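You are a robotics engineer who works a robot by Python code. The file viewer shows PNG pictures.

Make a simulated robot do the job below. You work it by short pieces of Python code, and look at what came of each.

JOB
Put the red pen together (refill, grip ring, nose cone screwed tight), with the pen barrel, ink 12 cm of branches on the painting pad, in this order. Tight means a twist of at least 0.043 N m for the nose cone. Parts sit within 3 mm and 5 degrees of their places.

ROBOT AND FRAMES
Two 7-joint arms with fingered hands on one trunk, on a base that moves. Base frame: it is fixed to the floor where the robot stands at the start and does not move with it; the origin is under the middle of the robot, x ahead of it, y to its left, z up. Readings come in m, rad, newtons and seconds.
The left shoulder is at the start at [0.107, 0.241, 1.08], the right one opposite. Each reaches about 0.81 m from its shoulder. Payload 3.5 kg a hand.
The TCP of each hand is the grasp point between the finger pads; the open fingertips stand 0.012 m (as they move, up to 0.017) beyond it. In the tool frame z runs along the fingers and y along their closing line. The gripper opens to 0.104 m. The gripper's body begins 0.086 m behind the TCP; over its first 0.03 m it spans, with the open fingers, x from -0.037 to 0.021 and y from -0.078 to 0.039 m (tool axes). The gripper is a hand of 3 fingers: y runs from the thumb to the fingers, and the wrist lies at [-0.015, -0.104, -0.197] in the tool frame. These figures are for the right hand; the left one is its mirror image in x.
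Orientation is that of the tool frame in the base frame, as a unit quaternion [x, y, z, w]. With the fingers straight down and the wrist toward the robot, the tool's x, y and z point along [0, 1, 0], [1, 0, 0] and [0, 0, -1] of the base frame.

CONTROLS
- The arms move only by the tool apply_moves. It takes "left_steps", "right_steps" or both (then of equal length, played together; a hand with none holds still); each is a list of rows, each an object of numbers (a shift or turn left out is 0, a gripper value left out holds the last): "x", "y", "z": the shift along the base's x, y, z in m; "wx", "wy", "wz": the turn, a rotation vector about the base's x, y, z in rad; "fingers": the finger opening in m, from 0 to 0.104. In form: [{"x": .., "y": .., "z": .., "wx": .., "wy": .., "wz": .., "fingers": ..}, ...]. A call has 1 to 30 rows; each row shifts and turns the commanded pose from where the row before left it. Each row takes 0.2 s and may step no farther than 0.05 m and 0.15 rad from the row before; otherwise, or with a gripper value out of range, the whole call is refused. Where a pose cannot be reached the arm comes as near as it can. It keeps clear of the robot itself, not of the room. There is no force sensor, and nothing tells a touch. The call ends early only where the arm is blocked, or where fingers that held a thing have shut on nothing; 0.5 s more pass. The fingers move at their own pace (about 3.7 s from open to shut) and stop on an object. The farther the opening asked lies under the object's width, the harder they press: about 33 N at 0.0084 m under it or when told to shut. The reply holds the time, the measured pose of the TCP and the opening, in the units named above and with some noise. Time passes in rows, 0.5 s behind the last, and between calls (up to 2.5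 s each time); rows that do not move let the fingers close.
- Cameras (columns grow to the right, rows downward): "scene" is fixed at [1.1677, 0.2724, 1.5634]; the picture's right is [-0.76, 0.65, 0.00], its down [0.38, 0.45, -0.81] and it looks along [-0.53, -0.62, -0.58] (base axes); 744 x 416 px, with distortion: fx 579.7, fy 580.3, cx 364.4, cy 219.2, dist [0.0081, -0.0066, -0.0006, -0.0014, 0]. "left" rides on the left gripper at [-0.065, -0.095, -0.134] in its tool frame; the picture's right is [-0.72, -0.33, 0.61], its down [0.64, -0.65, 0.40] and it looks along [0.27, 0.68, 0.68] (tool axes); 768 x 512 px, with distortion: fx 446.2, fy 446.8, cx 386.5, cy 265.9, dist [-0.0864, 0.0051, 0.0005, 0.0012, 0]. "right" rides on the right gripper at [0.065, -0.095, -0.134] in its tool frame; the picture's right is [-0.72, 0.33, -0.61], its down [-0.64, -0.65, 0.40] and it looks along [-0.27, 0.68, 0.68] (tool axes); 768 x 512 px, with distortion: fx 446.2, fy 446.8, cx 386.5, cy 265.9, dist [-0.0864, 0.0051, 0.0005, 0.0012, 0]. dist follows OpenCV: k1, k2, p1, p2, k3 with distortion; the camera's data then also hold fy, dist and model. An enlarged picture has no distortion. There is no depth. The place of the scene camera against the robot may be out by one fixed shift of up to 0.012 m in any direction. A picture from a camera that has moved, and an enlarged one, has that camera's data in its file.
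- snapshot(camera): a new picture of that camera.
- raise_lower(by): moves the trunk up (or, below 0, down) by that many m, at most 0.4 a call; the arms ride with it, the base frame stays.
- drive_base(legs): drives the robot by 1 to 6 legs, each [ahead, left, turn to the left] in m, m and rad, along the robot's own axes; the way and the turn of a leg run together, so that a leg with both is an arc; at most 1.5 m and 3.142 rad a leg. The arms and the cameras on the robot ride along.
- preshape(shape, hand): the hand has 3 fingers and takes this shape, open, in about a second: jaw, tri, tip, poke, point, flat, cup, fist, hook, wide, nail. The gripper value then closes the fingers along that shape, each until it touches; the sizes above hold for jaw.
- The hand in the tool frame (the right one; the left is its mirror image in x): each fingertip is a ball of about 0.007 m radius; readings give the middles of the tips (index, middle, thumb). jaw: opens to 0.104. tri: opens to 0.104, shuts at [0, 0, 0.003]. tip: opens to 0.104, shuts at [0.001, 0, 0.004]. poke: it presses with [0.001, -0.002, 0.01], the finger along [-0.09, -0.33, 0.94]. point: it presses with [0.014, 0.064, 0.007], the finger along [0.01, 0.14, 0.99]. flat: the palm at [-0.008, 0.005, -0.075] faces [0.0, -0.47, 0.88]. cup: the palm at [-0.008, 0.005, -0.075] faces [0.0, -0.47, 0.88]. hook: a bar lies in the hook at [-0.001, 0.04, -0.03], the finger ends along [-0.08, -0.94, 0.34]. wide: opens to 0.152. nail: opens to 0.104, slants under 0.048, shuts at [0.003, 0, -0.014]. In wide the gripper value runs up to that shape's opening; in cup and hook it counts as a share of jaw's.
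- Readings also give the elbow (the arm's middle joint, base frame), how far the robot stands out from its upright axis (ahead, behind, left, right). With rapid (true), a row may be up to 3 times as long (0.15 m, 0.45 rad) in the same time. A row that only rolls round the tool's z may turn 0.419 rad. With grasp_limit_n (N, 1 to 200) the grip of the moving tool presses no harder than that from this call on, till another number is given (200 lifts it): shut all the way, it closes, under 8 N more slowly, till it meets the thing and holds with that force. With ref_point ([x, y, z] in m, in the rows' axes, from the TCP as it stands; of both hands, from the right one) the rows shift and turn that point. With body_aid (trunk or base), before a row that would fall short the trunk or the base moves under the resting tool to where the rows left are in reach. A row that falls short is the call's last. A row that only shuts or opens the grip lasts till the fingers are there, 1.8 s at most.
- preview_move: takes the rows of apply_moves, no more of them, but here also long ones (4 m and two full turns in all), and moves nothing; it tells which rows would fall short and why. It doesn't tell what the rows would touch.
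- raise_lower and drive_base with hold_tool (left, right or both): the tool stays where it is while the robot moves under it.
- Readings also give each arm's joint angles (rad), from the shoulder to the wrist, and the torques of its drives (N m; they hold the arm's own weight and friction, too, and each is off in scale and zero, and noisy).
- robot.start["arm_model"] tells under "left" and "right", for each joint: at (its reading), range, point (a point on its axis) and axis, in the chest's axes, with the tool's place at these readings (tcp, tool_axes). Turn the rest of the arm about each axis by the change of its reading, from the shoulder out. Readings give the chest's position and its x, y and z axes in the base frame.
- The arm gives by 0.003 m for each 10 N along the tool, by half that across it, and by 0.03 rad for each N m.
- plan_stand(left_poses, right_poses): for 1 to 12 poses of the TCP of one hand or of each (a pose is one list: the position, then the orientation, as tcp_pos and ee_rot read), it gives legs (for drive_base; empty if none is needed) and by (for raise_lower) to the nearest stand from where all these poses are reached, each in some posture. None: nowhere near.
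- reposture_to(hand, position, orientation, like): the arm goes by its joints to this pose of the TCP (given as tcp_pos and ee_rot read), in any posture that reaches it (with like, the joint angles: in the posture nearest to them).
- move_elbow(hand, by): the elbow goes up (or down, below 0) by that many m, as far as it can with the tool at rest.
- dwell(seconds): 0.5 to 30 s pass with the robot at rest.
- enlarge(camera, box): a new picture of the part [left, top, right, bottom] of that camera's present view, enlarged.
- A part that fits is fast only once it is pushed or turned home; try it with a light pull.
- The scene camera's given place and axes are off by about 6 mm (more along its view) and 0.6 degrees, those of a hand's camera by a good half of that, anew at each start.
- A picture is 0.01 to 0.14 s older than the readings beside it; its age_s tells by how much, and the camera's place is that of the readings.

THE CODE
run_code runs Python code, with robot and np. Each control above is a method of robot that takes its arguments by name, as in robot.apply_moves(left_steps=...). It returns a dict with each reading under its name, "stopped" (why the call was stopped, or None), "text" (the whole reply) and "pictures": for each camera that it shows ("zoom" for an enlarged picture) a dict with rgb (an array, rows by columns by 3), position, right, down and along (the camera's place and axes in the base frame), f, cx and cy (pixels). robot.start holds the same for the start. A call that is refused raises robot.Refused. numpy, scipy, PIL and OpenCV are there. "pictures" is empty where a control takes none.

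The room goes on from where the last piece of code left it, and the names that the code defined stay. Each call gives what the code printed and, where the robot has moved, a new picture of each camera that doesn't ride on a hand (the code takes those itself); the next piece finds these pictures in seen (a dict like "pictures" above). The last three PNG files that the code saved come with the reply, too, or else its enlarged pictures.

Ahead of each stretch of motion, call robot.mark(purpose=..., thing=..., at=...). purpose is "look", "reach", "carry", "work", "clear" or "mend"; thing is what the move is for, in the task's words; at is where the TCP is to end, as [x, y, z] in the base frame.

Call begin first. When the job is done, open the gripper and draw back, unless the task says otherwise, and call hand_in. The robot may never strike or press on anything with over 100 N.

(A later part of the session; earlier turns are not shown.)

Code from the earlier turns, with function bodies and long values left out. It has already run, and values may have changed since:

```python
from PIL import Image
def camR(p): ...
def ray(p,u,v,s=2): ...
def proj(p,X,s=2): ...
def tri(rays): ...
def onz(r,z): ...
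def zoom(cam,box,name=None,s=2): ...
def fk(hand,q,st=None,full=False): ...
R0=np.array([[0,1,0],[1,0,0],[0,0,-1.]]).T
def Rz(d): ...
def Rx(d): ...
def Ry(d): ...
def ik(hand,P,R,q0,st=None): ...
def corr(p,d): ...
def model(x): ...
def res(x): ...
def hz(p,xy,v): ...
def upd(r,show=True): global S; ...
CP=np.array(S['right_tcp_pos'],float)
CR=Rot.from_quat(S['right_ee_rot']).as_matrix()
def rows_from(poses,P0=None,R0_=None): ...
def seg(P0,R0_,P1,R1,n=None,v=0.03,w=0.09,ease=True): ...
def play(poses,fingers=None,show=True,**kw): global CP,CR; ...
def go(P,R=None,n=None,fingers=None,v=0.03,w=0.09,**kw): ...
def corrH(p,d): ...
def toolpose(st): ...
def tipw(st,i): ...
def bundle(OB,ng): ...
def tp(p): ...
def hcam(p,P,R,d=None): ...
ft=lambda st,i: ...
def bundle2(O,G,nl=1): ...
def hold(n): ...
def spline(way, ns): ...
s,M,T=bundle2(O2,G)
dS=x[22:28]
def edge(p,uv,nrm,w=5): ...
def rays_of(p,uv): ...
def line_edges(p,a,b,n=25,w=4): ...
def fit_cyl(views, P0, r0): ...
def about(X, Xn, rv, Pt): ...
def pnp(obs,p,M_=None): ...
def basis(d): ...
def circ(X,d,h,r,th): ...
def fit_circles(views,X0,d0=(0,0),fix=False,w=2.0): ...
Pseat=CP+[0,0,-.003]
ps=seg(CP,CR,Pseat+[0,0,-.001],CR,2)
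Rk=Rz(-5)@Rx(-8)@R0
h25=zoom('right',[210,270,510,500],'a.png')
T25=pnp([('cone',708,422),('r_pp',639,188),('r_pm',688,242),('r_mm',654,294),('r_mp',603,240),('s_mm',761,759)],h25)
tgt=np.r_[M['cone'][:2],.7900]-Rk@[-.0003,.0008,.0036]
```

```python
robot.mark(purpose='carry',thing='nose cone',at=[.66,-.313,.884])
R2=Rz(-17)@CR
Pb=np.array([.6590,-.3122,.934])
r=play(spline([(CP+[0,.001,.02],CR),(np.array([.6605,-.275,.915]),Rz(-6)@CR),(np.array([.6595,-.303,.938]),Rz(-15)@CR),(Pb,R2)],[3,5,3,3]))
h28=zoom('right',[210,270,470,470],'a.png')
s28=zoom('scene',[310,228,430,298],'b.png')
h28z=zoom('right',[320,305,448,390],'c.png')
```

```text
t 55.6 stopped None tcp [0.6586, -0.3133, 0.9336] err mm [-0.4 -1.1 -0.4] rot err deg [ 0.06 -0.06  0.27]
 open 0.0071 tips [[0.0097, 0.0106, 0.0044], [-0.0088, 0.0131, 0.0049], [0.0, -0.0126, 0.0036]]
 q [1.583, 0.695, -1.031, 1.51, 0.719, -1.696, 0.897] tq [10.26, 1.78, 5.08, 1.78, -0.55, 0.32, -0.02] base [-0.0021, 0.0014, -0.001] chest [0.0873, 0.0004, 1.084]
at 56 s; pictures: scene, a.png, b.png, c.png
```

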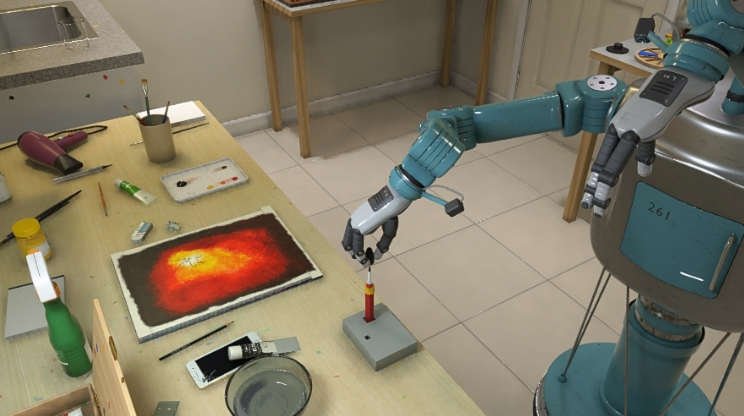

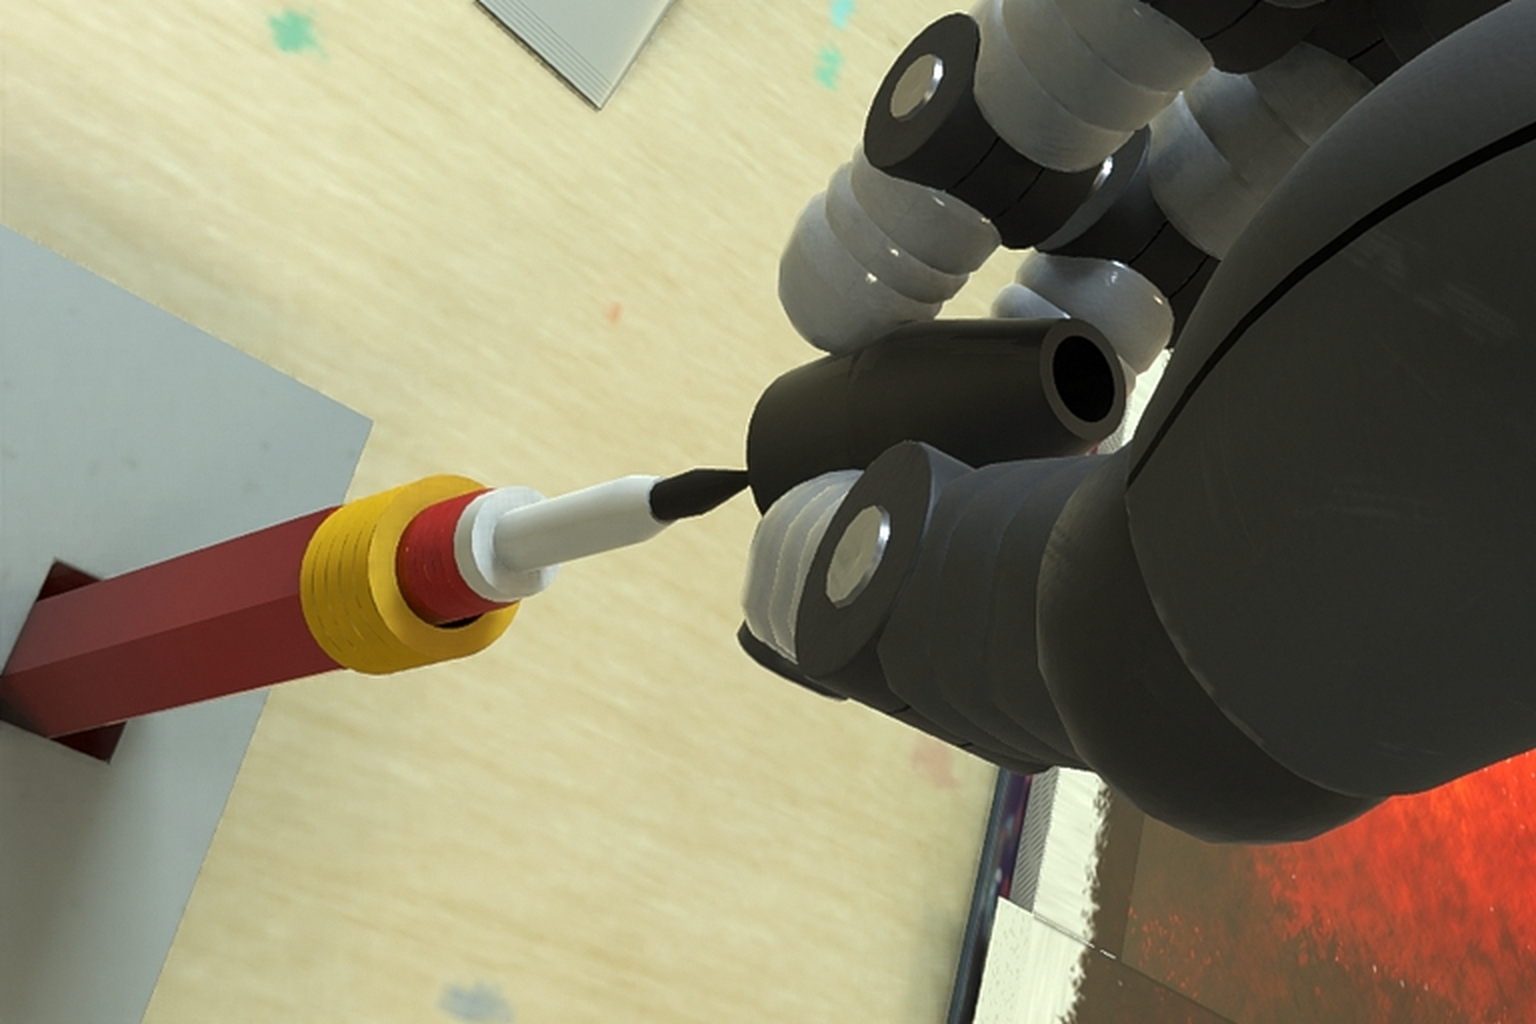

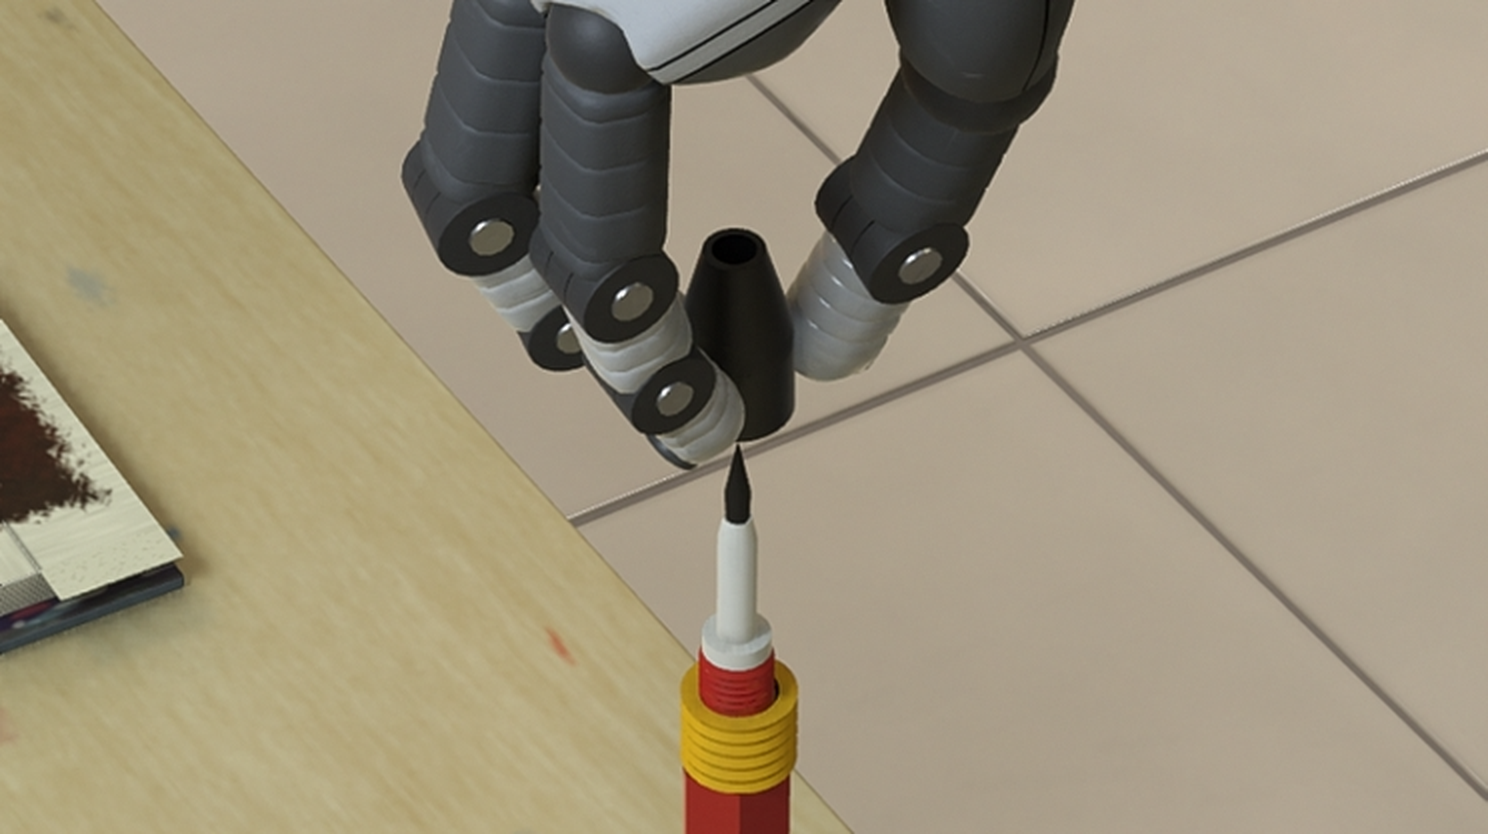

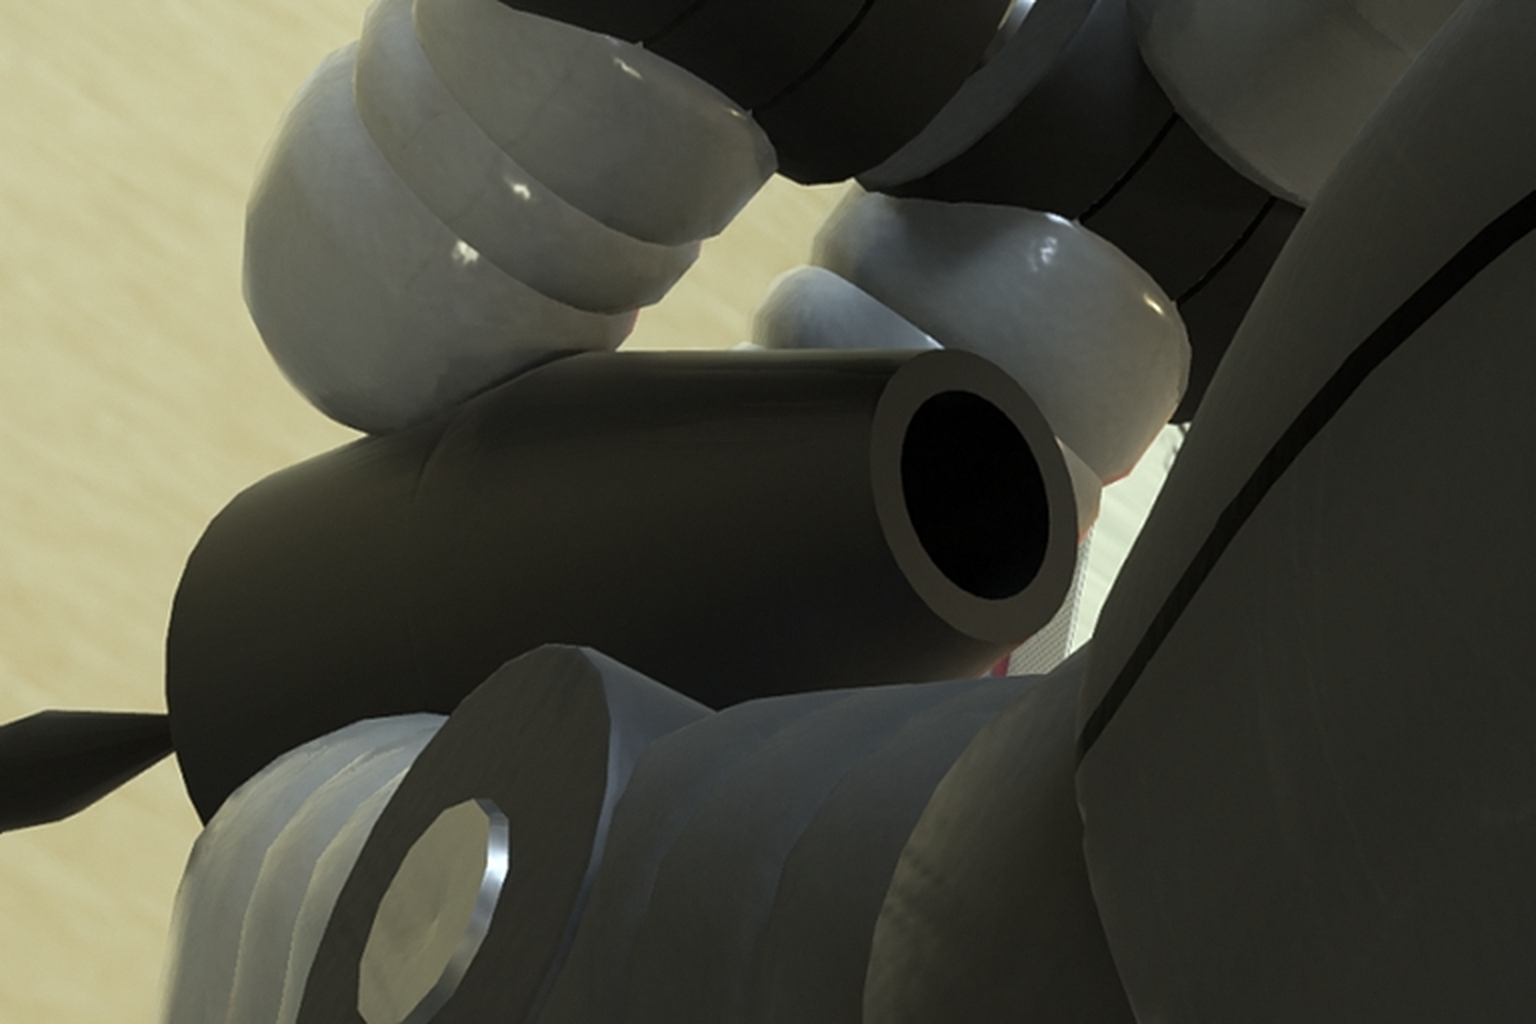

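```python
T28=pnp([('c_pm',374,421),('s_pp',55,557),('s_mm',110,766)],h28)
H=hcam(h28z,*T28);Sc=corr(s28,dS);H2=hcam(h28,*T28)
CONE_H=[(0,.0033,[(902,465),(915,412),(955,390),(1005,412),(1040,465),(1050,520),(1035,578),(995,599),(945,575),(912,520)]),
 (-.030,.0082,[(165,670),(172,608),(192,552),(222,508),(176,755),(198,812)])]
Xc,dc=fit_circles([(H,CONE_H),
 (Sc,[(0,.0046,[(704,244),(714,233),(734,228),(754,233),(765,244)]),(-.030,.0082,[(748,441),(765,438),(780,430),(791,419)])])],T28[0]+[0,0,.017])
A,d,rr,e=fit_cyl([(H2,[((545,500),(610,481)),((560,561),(620,546))]),(Sc,[((717,550),(717,610)),((758,550),(758,610))])],np.array([.66,-.3137,.885]),.003);print('pen',A,d,rr,e)
print('collar',tri([ray(H2,515,539),ray(Sc,737,635)]))
print('cone top',Xc,'bottom',Xc-dc*.030,dc,'tool',T28[0])
```

```text
pnp d [ 0.0002 -0.0001 -0.0002 -0.0001 -0.0007  0.0024] res [-0.5  0.2  0.7  2.5 -0.5 -2.4]
 manual [ 0.661  -0.3137  0.95    0.0435 -0.001 ] refined [ 0.661  -0.3138  0.9499  0.0407  0.0041] sd mm 0.058 radii [np.float64(3.35), np.float64(8.23), np.float64(4.66), np.float64(8.15)]
pen [ 0.6603 -0.3134  0.885 ] [-0.0004  0.0078  1.    ] [0.003 0.003] 0.05833738892524968
collar (array([ 0.6604, -0.3131,  0.8754]), [0.0, 0.0])
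cone top [ 0.661  -0.3138  0.9499] bottom [ 0.6598 -0.3139  0.9199] [0.0407 0.0041 1.    ] tool [ 0.6592 -0.3123  0.9338]
at 56 s; pictures: none, as the robot has not moved
```

```python
Pn,Rn=about(Xc-dc*.030,[.6603,-.3132,.8785],[.002,-.039,0],T28[0]);print(Pn-CP)
mid=Pn+[0,0,.03]
r=play(spline([(mid,Rn),(Pn,Rn)],[3,5]))
h29=zoom('right',[210,270,470,470],'a.png')
s29=zoom('scene',[310,245,430,315],'b.png')
h29z=zoom('right',[320,305,448,390],'c.png')
```

```text
[-0.      0.0006 -0.0415]
t 57.7 stopped None tcp [0.6571, -0.3096, 0.8942] err mm [-1.9  2.   1.7] rot err deg [-0.02  0.24 -0.02]
 open 0.0088 tips [[0.0088, 0.0105, 0.0026], [-0.0088, 0.0131, 0.0049], [-0.0014, -0.0121, 0.0036]]
 q [1.501, 0.728, -1.07, 1.564, 0.668, -1.611, 0.977] tq [10.23, 2.65, 4.95, 1.22, -0.62, 0.29, -0.04] base [-0.0021, 0.0014, -0.001] chest [0.0872, 0.0005, 1.0842]
at 58 s; pictures: scene, a.png, b.png, c.png
```

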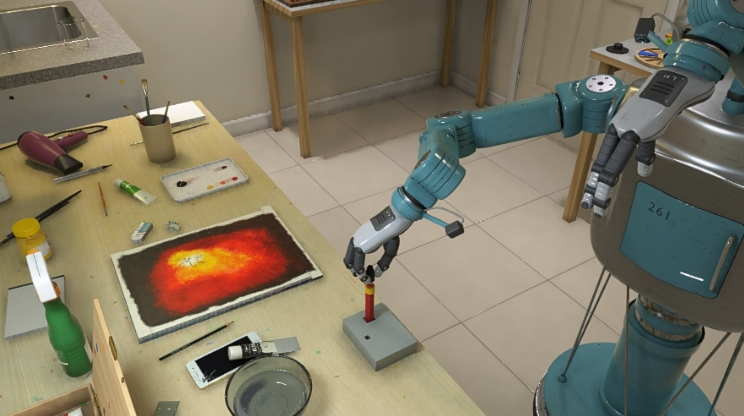

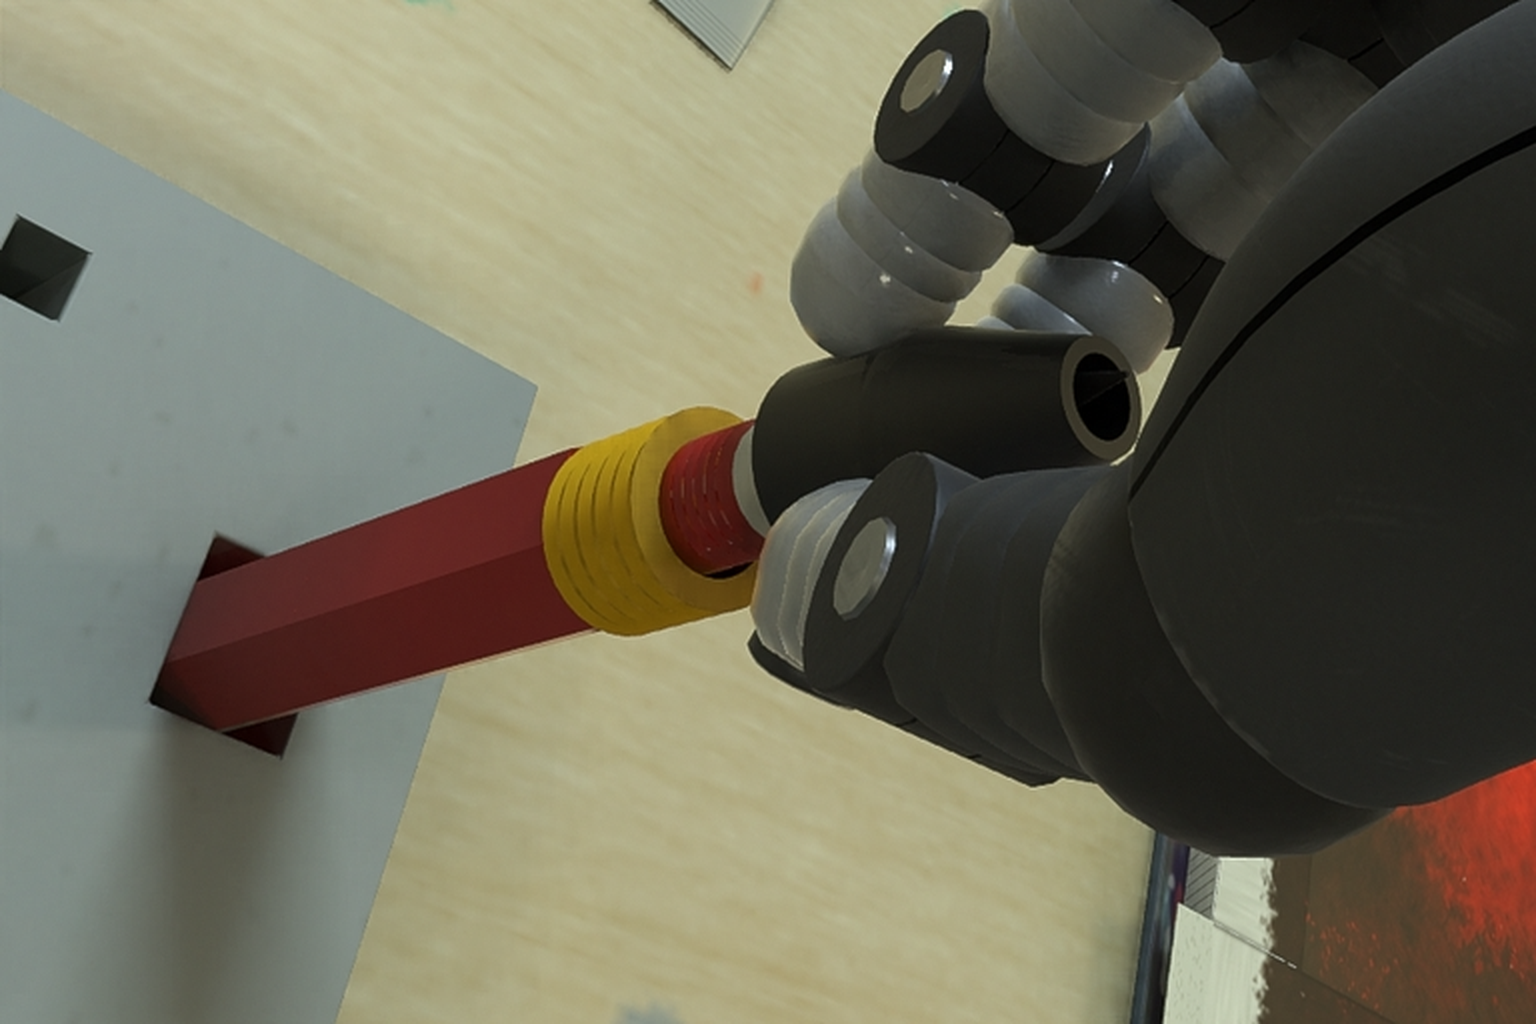

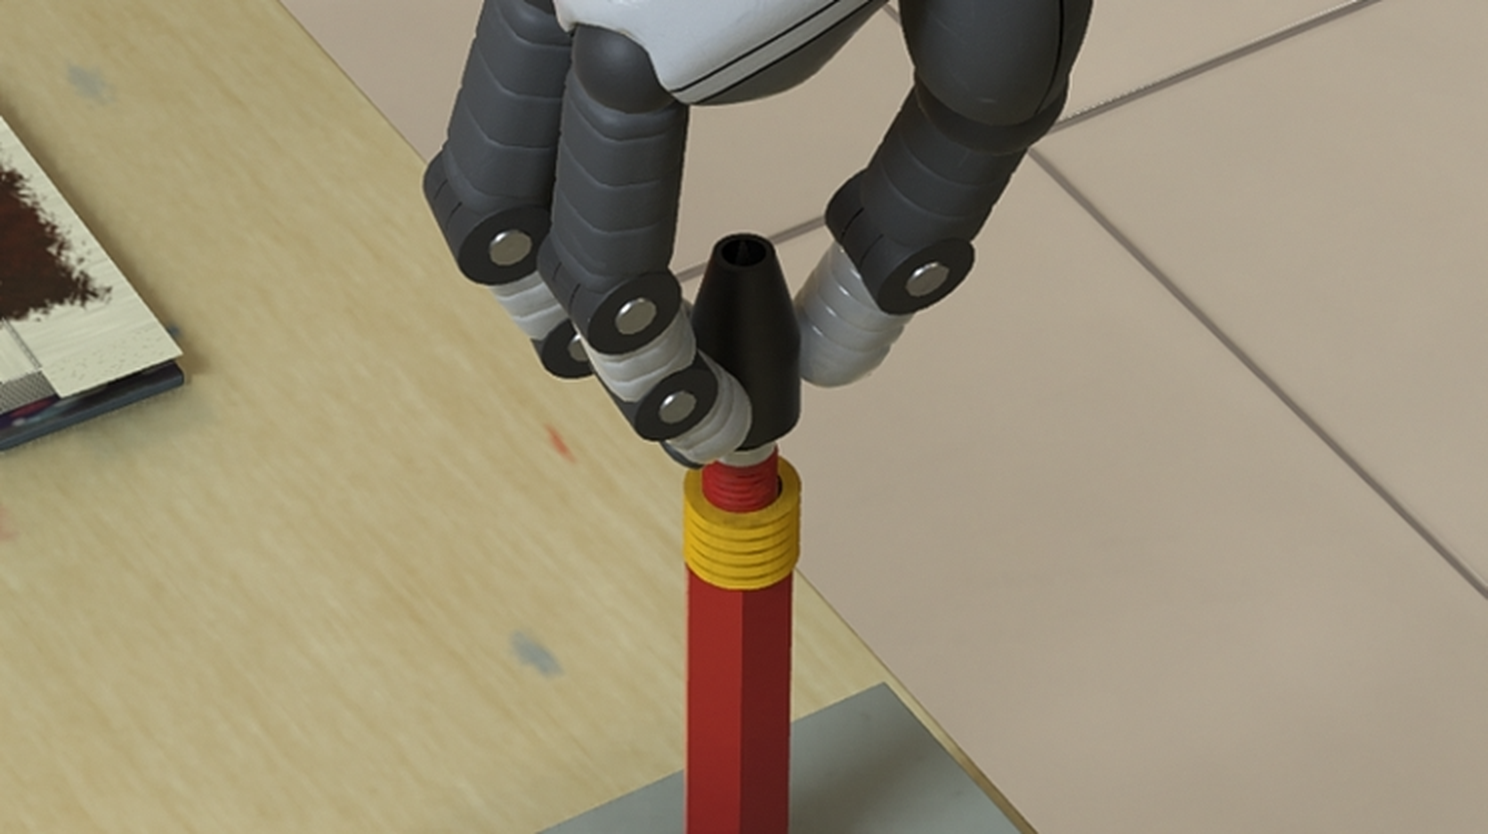

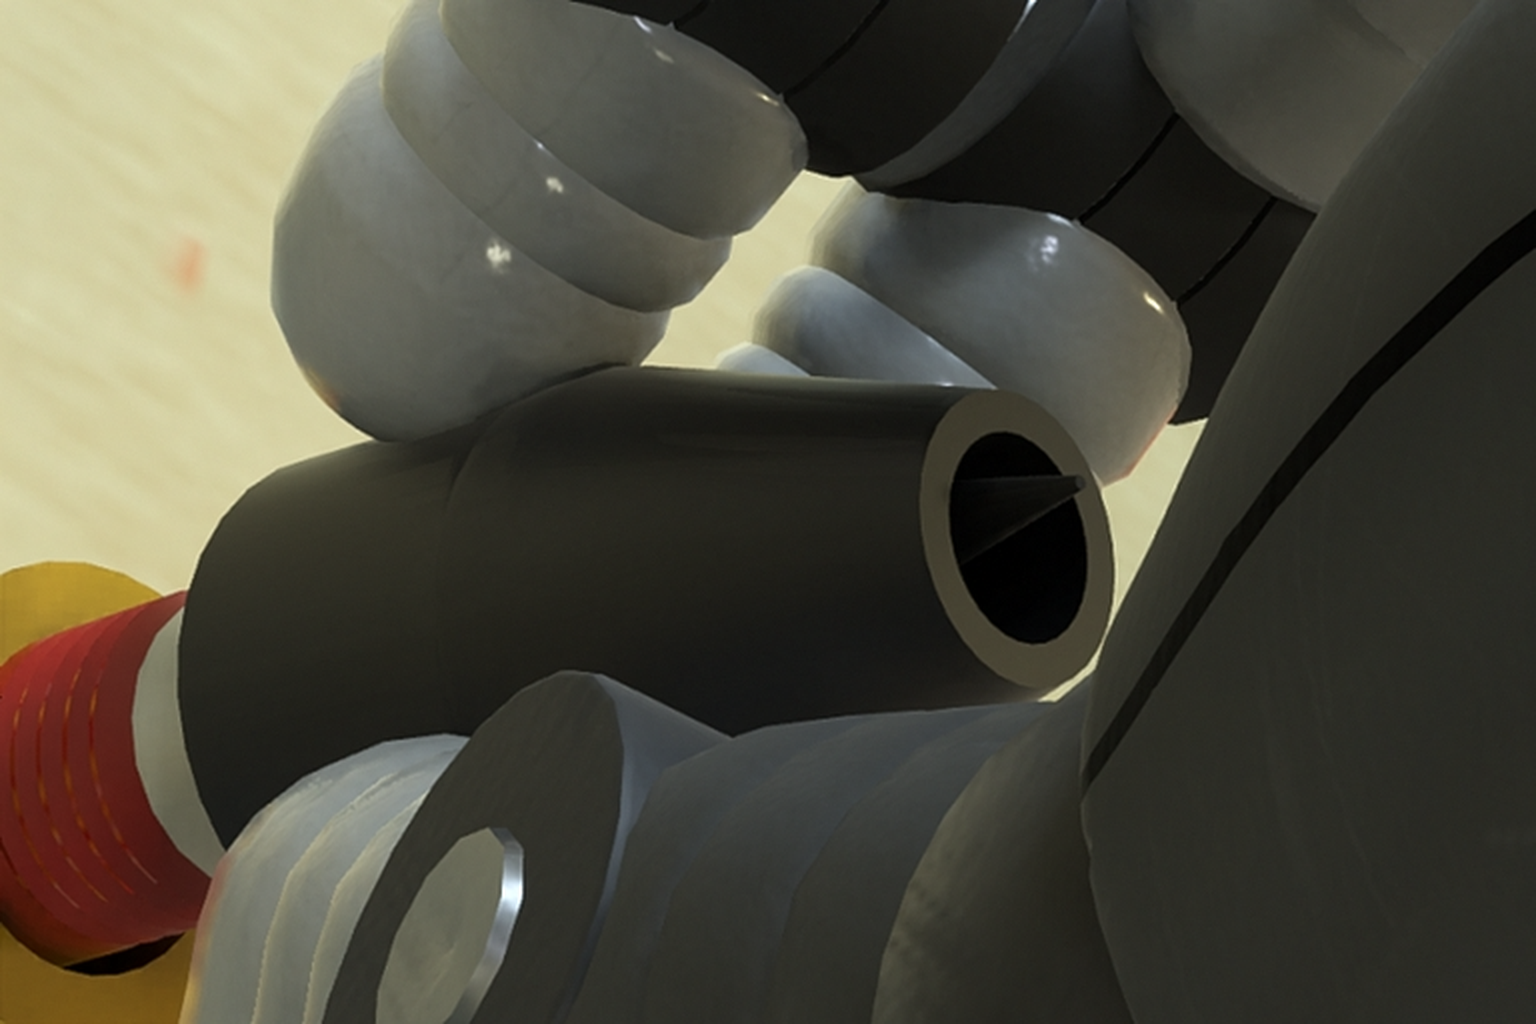

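```python
T29=pnp([('c_pm',539,386),('s_pp',216,531),('s_mm',283,760),('s_mp',147,703),('r_pp',18,213),('r_pm',94,253),('r_mm',59,323)],h29)
H=hcam(h29z,*T29);Sc=corr(s29,dS);H2=hcam(h29,*T29)
CONE_H=[(0,.0033,[(949,505),(962,455),(1000,432),(1045,452),(1087,565),(1072,622),(1035,644),(990,620),(960,570)]),
 (-.030,.0082,[(178,680),(184,612),(205,552),(240,500),(188,765),(210,822)])]
Xc,dc=fit_circles([(H,CONE_H),
 (Sc,[(0,.0046,[(713,250),(724,238),(744,233),(764,238),(775,250)]),(-.030,.0082,[(755,447),(772,443),(786,435),(796,424)])])],T29[0]+[0,0,.017])
print('tip',tri([ray(H,1083,483),ray(Sc,744,239)]))
print('cone top',Xc,'bottom',Xc-dc*.030,dc,'tool',T29[0])
```

```text
pnp d [-0.0005  0.0003 -0.0001 -0.0024  0.0048  0.001 ] res [-0.2  0.5  0.6  2.4 -0.9 -1.4  1.4  0.   1.1  1.1 -2.1 -0.8 -0.5 -1.2]
 manual [ 0.6585 -0.314   0.9093 -0.0264 -0.0528] refined [ 0.6585 -0.3139  0.9093 -0.0301 -0.0508] sd mm 0.195 radii [np.float64(3.34), np.float64(8.26), np.float64(4.87), np.float64(7.97)]
tip (array([ 0.6592, -0.3132,  0.9128]), [0.1, 0.1])
cone top [ 0.6585 -0.3139  0.9093] bottom [ 0.6594 -0.3124  0.8793] [-0.0301 -0.0508  1.    ] tool [ 0.6584 -0.3112  0.8924]
at 58 s; pictures: none, as the robot has not moved
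```

```python
s30=zoom('scene',[310,245,430,315])
h30z=zoom('right',[320,305,448,390],'c.png')
def crop(p,box,s=6,gam=1.0):
    a=p['rgb'][box[1]//2:box[3]//2,box[0]//2:box[2]//2];a=(255*(a/255.)**gam).astype(np.uint8)
    return np.array(Image.fromarray(a).resize((a.shape[1]*s,a.shape[0]*s),Image.BICUBIC))
Image.fromarray(np.hstack([crop(p,[640,200,840,600],6,.6) for p in(s29,s30)])).save('a.png')
```

```text
at 58 s; pictures: c.png, a.png
```

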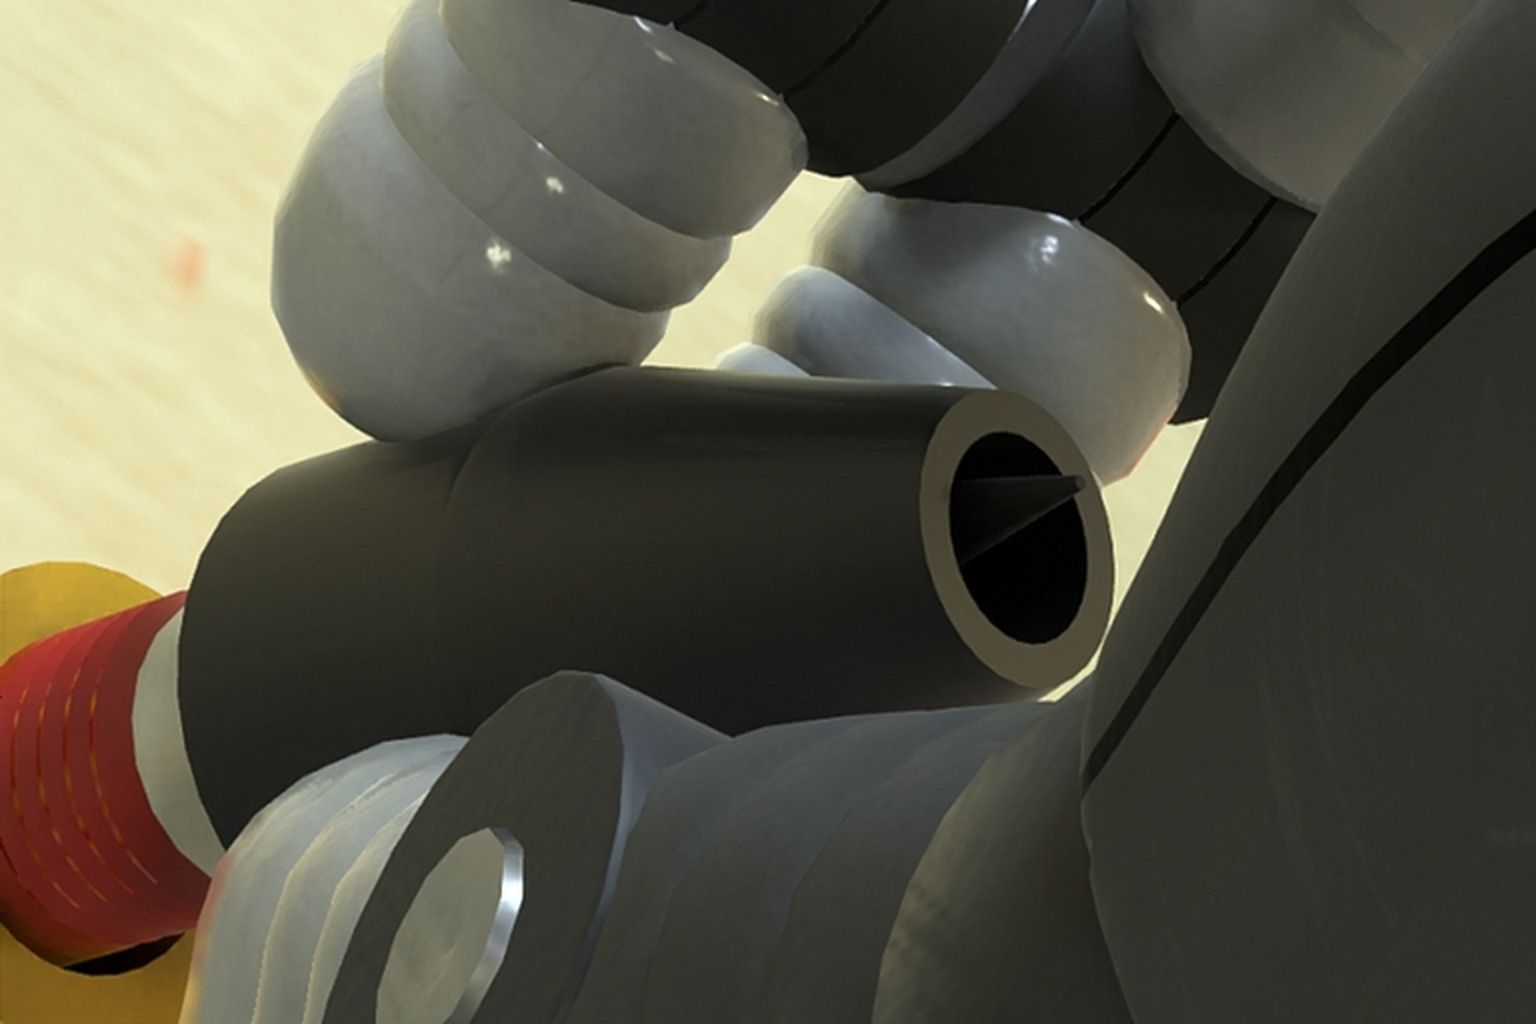

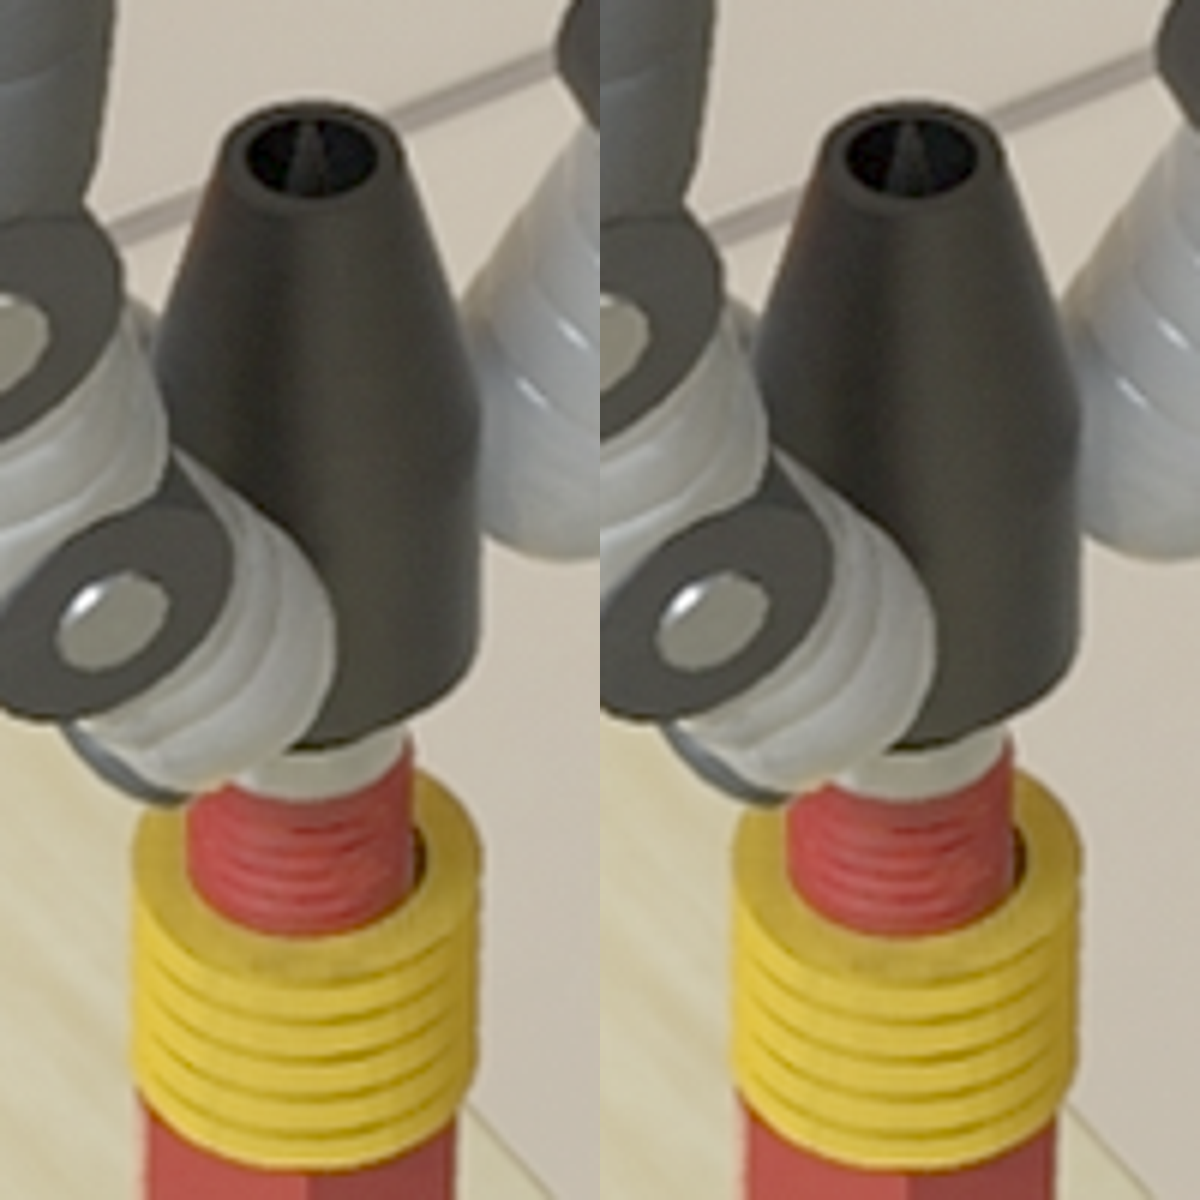

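```python
Xm=Xc-dc*.015
Pn,Rn=about(Xm,[.6598,-.3133,Xm[2]-.0025],[-.044,.026,0],T29[0]);print(Pn-CP)
r=go(Pn,Rn,n=3)
h31=zoom('right',[210,270,470,470],'a.png')
s31=zoom('scene',[310,245,430,315],'b.png')
h31z=zoom('right',[320,305,448,390],'c.png')
```

```text
[ 0.0008 -0.0002 -0.0026]
t 58.8 stopped None tcp [0.6589, -0.3119, 0.8901] err mm [-0.9 -0.1  0.2] rot err deg [-0.27 -0.2   0.07]
 open 0.0088 tips [[0.0088, 0.0105, 0.0026], [-0.0088, 0.0131, 0.0049], [-0.0014, -0.0121, 0.0036]]
 q [1.511, 0.705, -1.093, 1.543, 0.646, -1.632, 0.962] tq [10.43, 1.58, 4.98, 1.67, -0.66, 0.21, 0.05] base [-0.0021, 0.0014, -0.001] chest [0.0872, 0.0005, 1.0842]
at 59 s; pictures: scene, a.png, b.png, c.png
```

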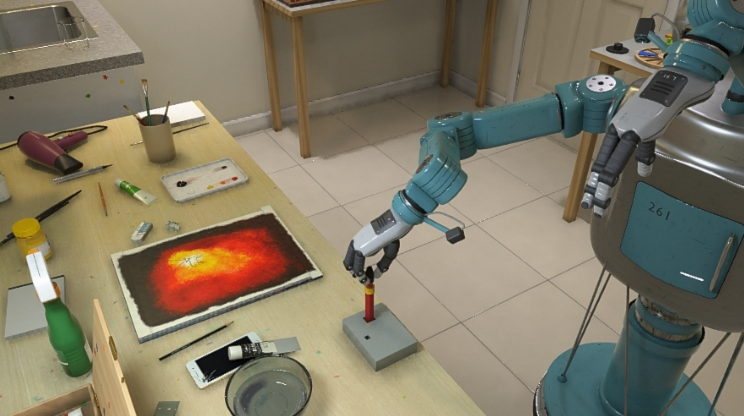

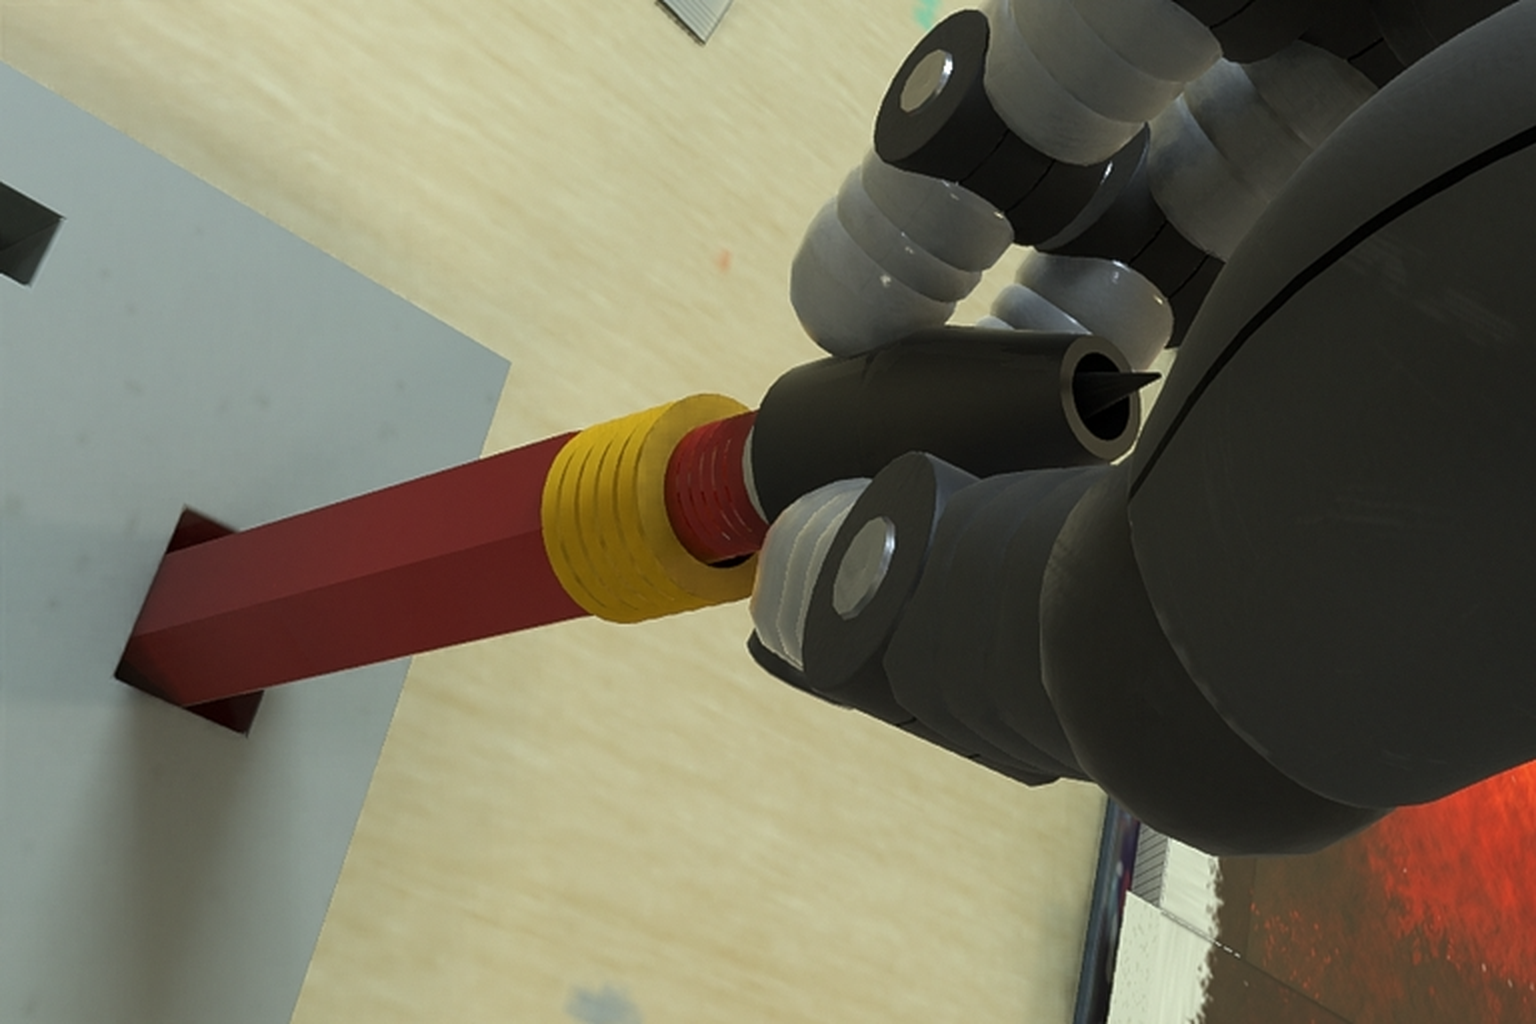

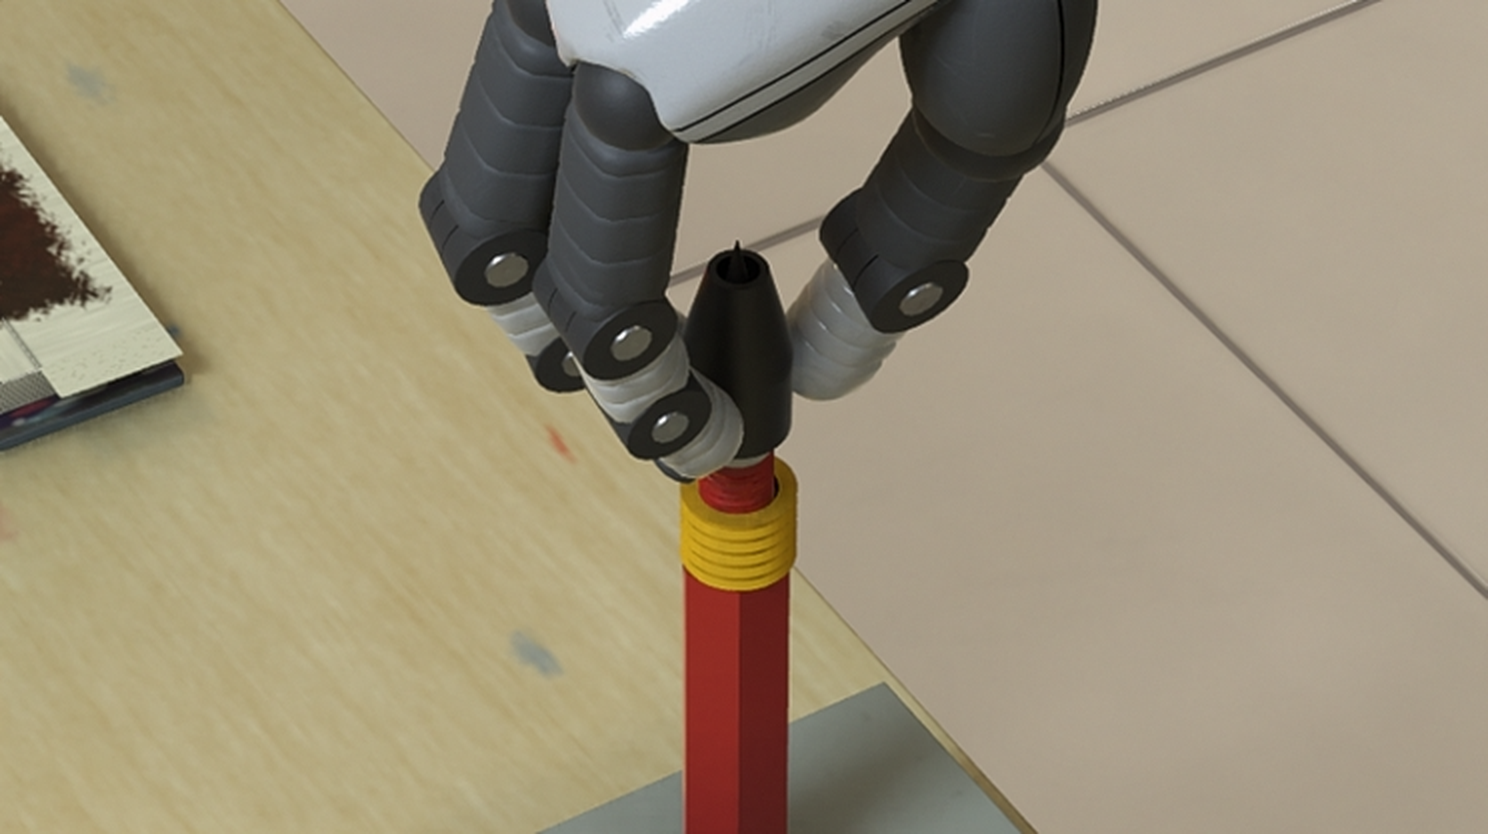

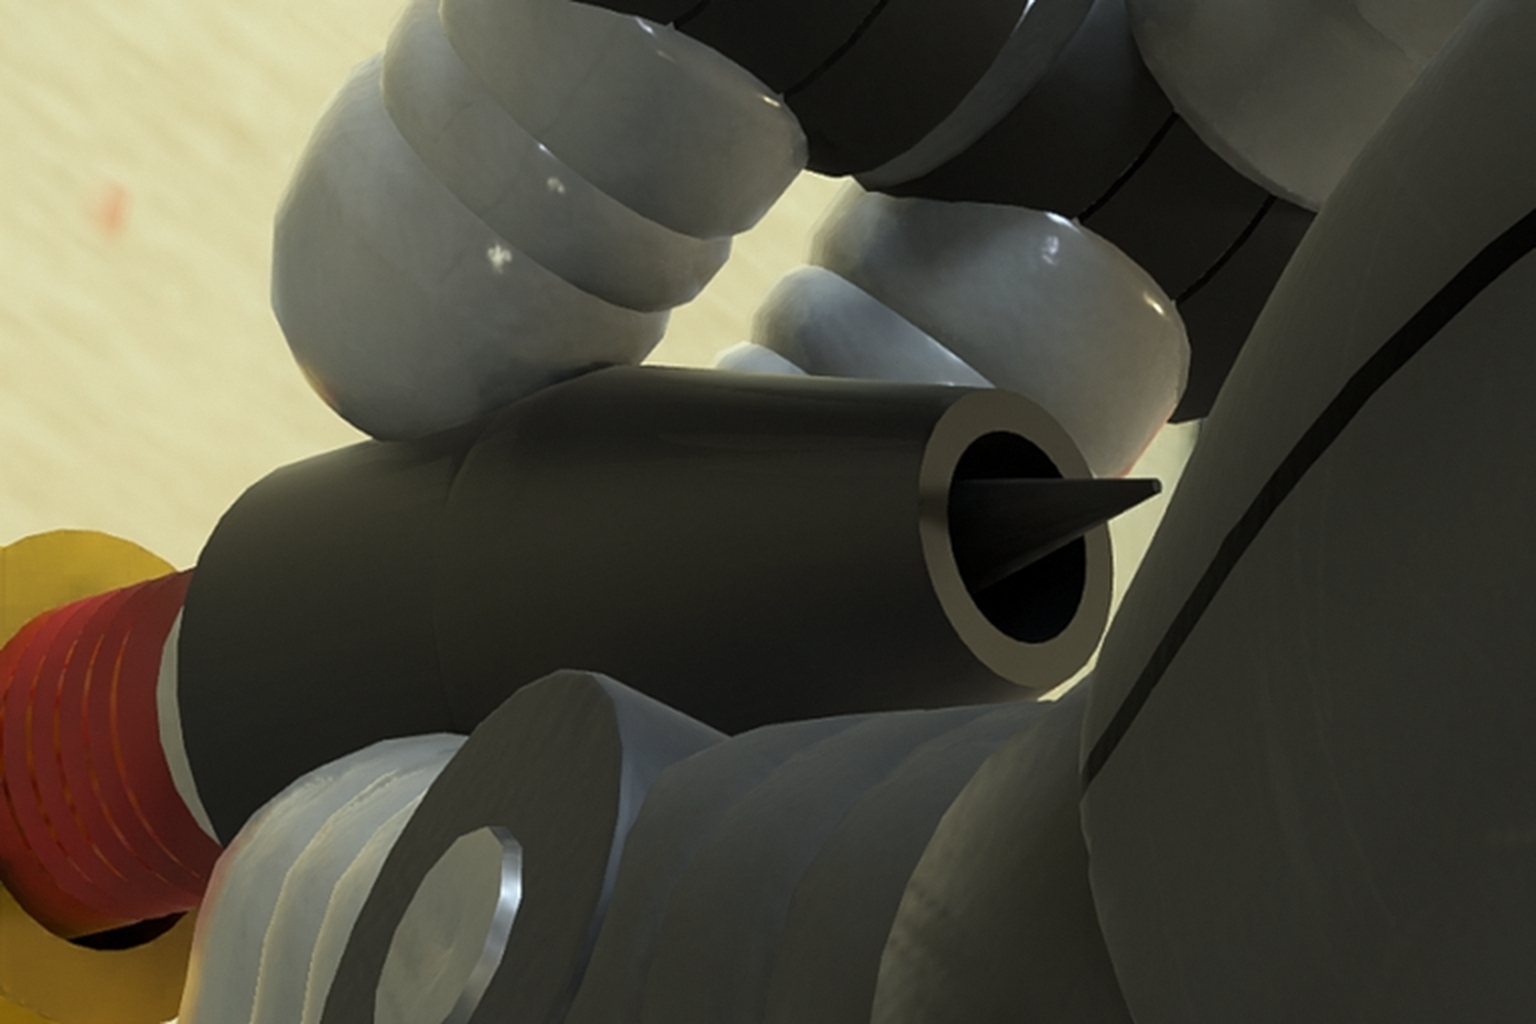

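```python
r=go(CP+[0,0,-.0075],n=4)
h32=zoom('right',[210,270,470,470],'a.png')
s32=zoom('scene',[310,245,430,315],'b.png')
```

```text
t 60.0 stopped None tcp [0.6589, -0.3105, 0.8827] err mm [-0.9  1.3  0.3] rot err deg [-0.14 -0.39  0.09]
 open 0.0091 tips [[0.0088, 0.0103, 0.004], [-0.008, 0.0131, 0.0036], [0.0006, -0.013, 0.003]]
 q [1.497, 0.705, -1.096, 1.543, 0.635, -1.62, 0.969] tq [10.19, 2.0, 5.01, 1.82, -0.67, 0.2, 0.09] base [-0.0021, 0.0014, -0.001] chest [0.0872, 0.0005, 1.0842]
at 60 s; pictures: scene, a.png, b.png
```

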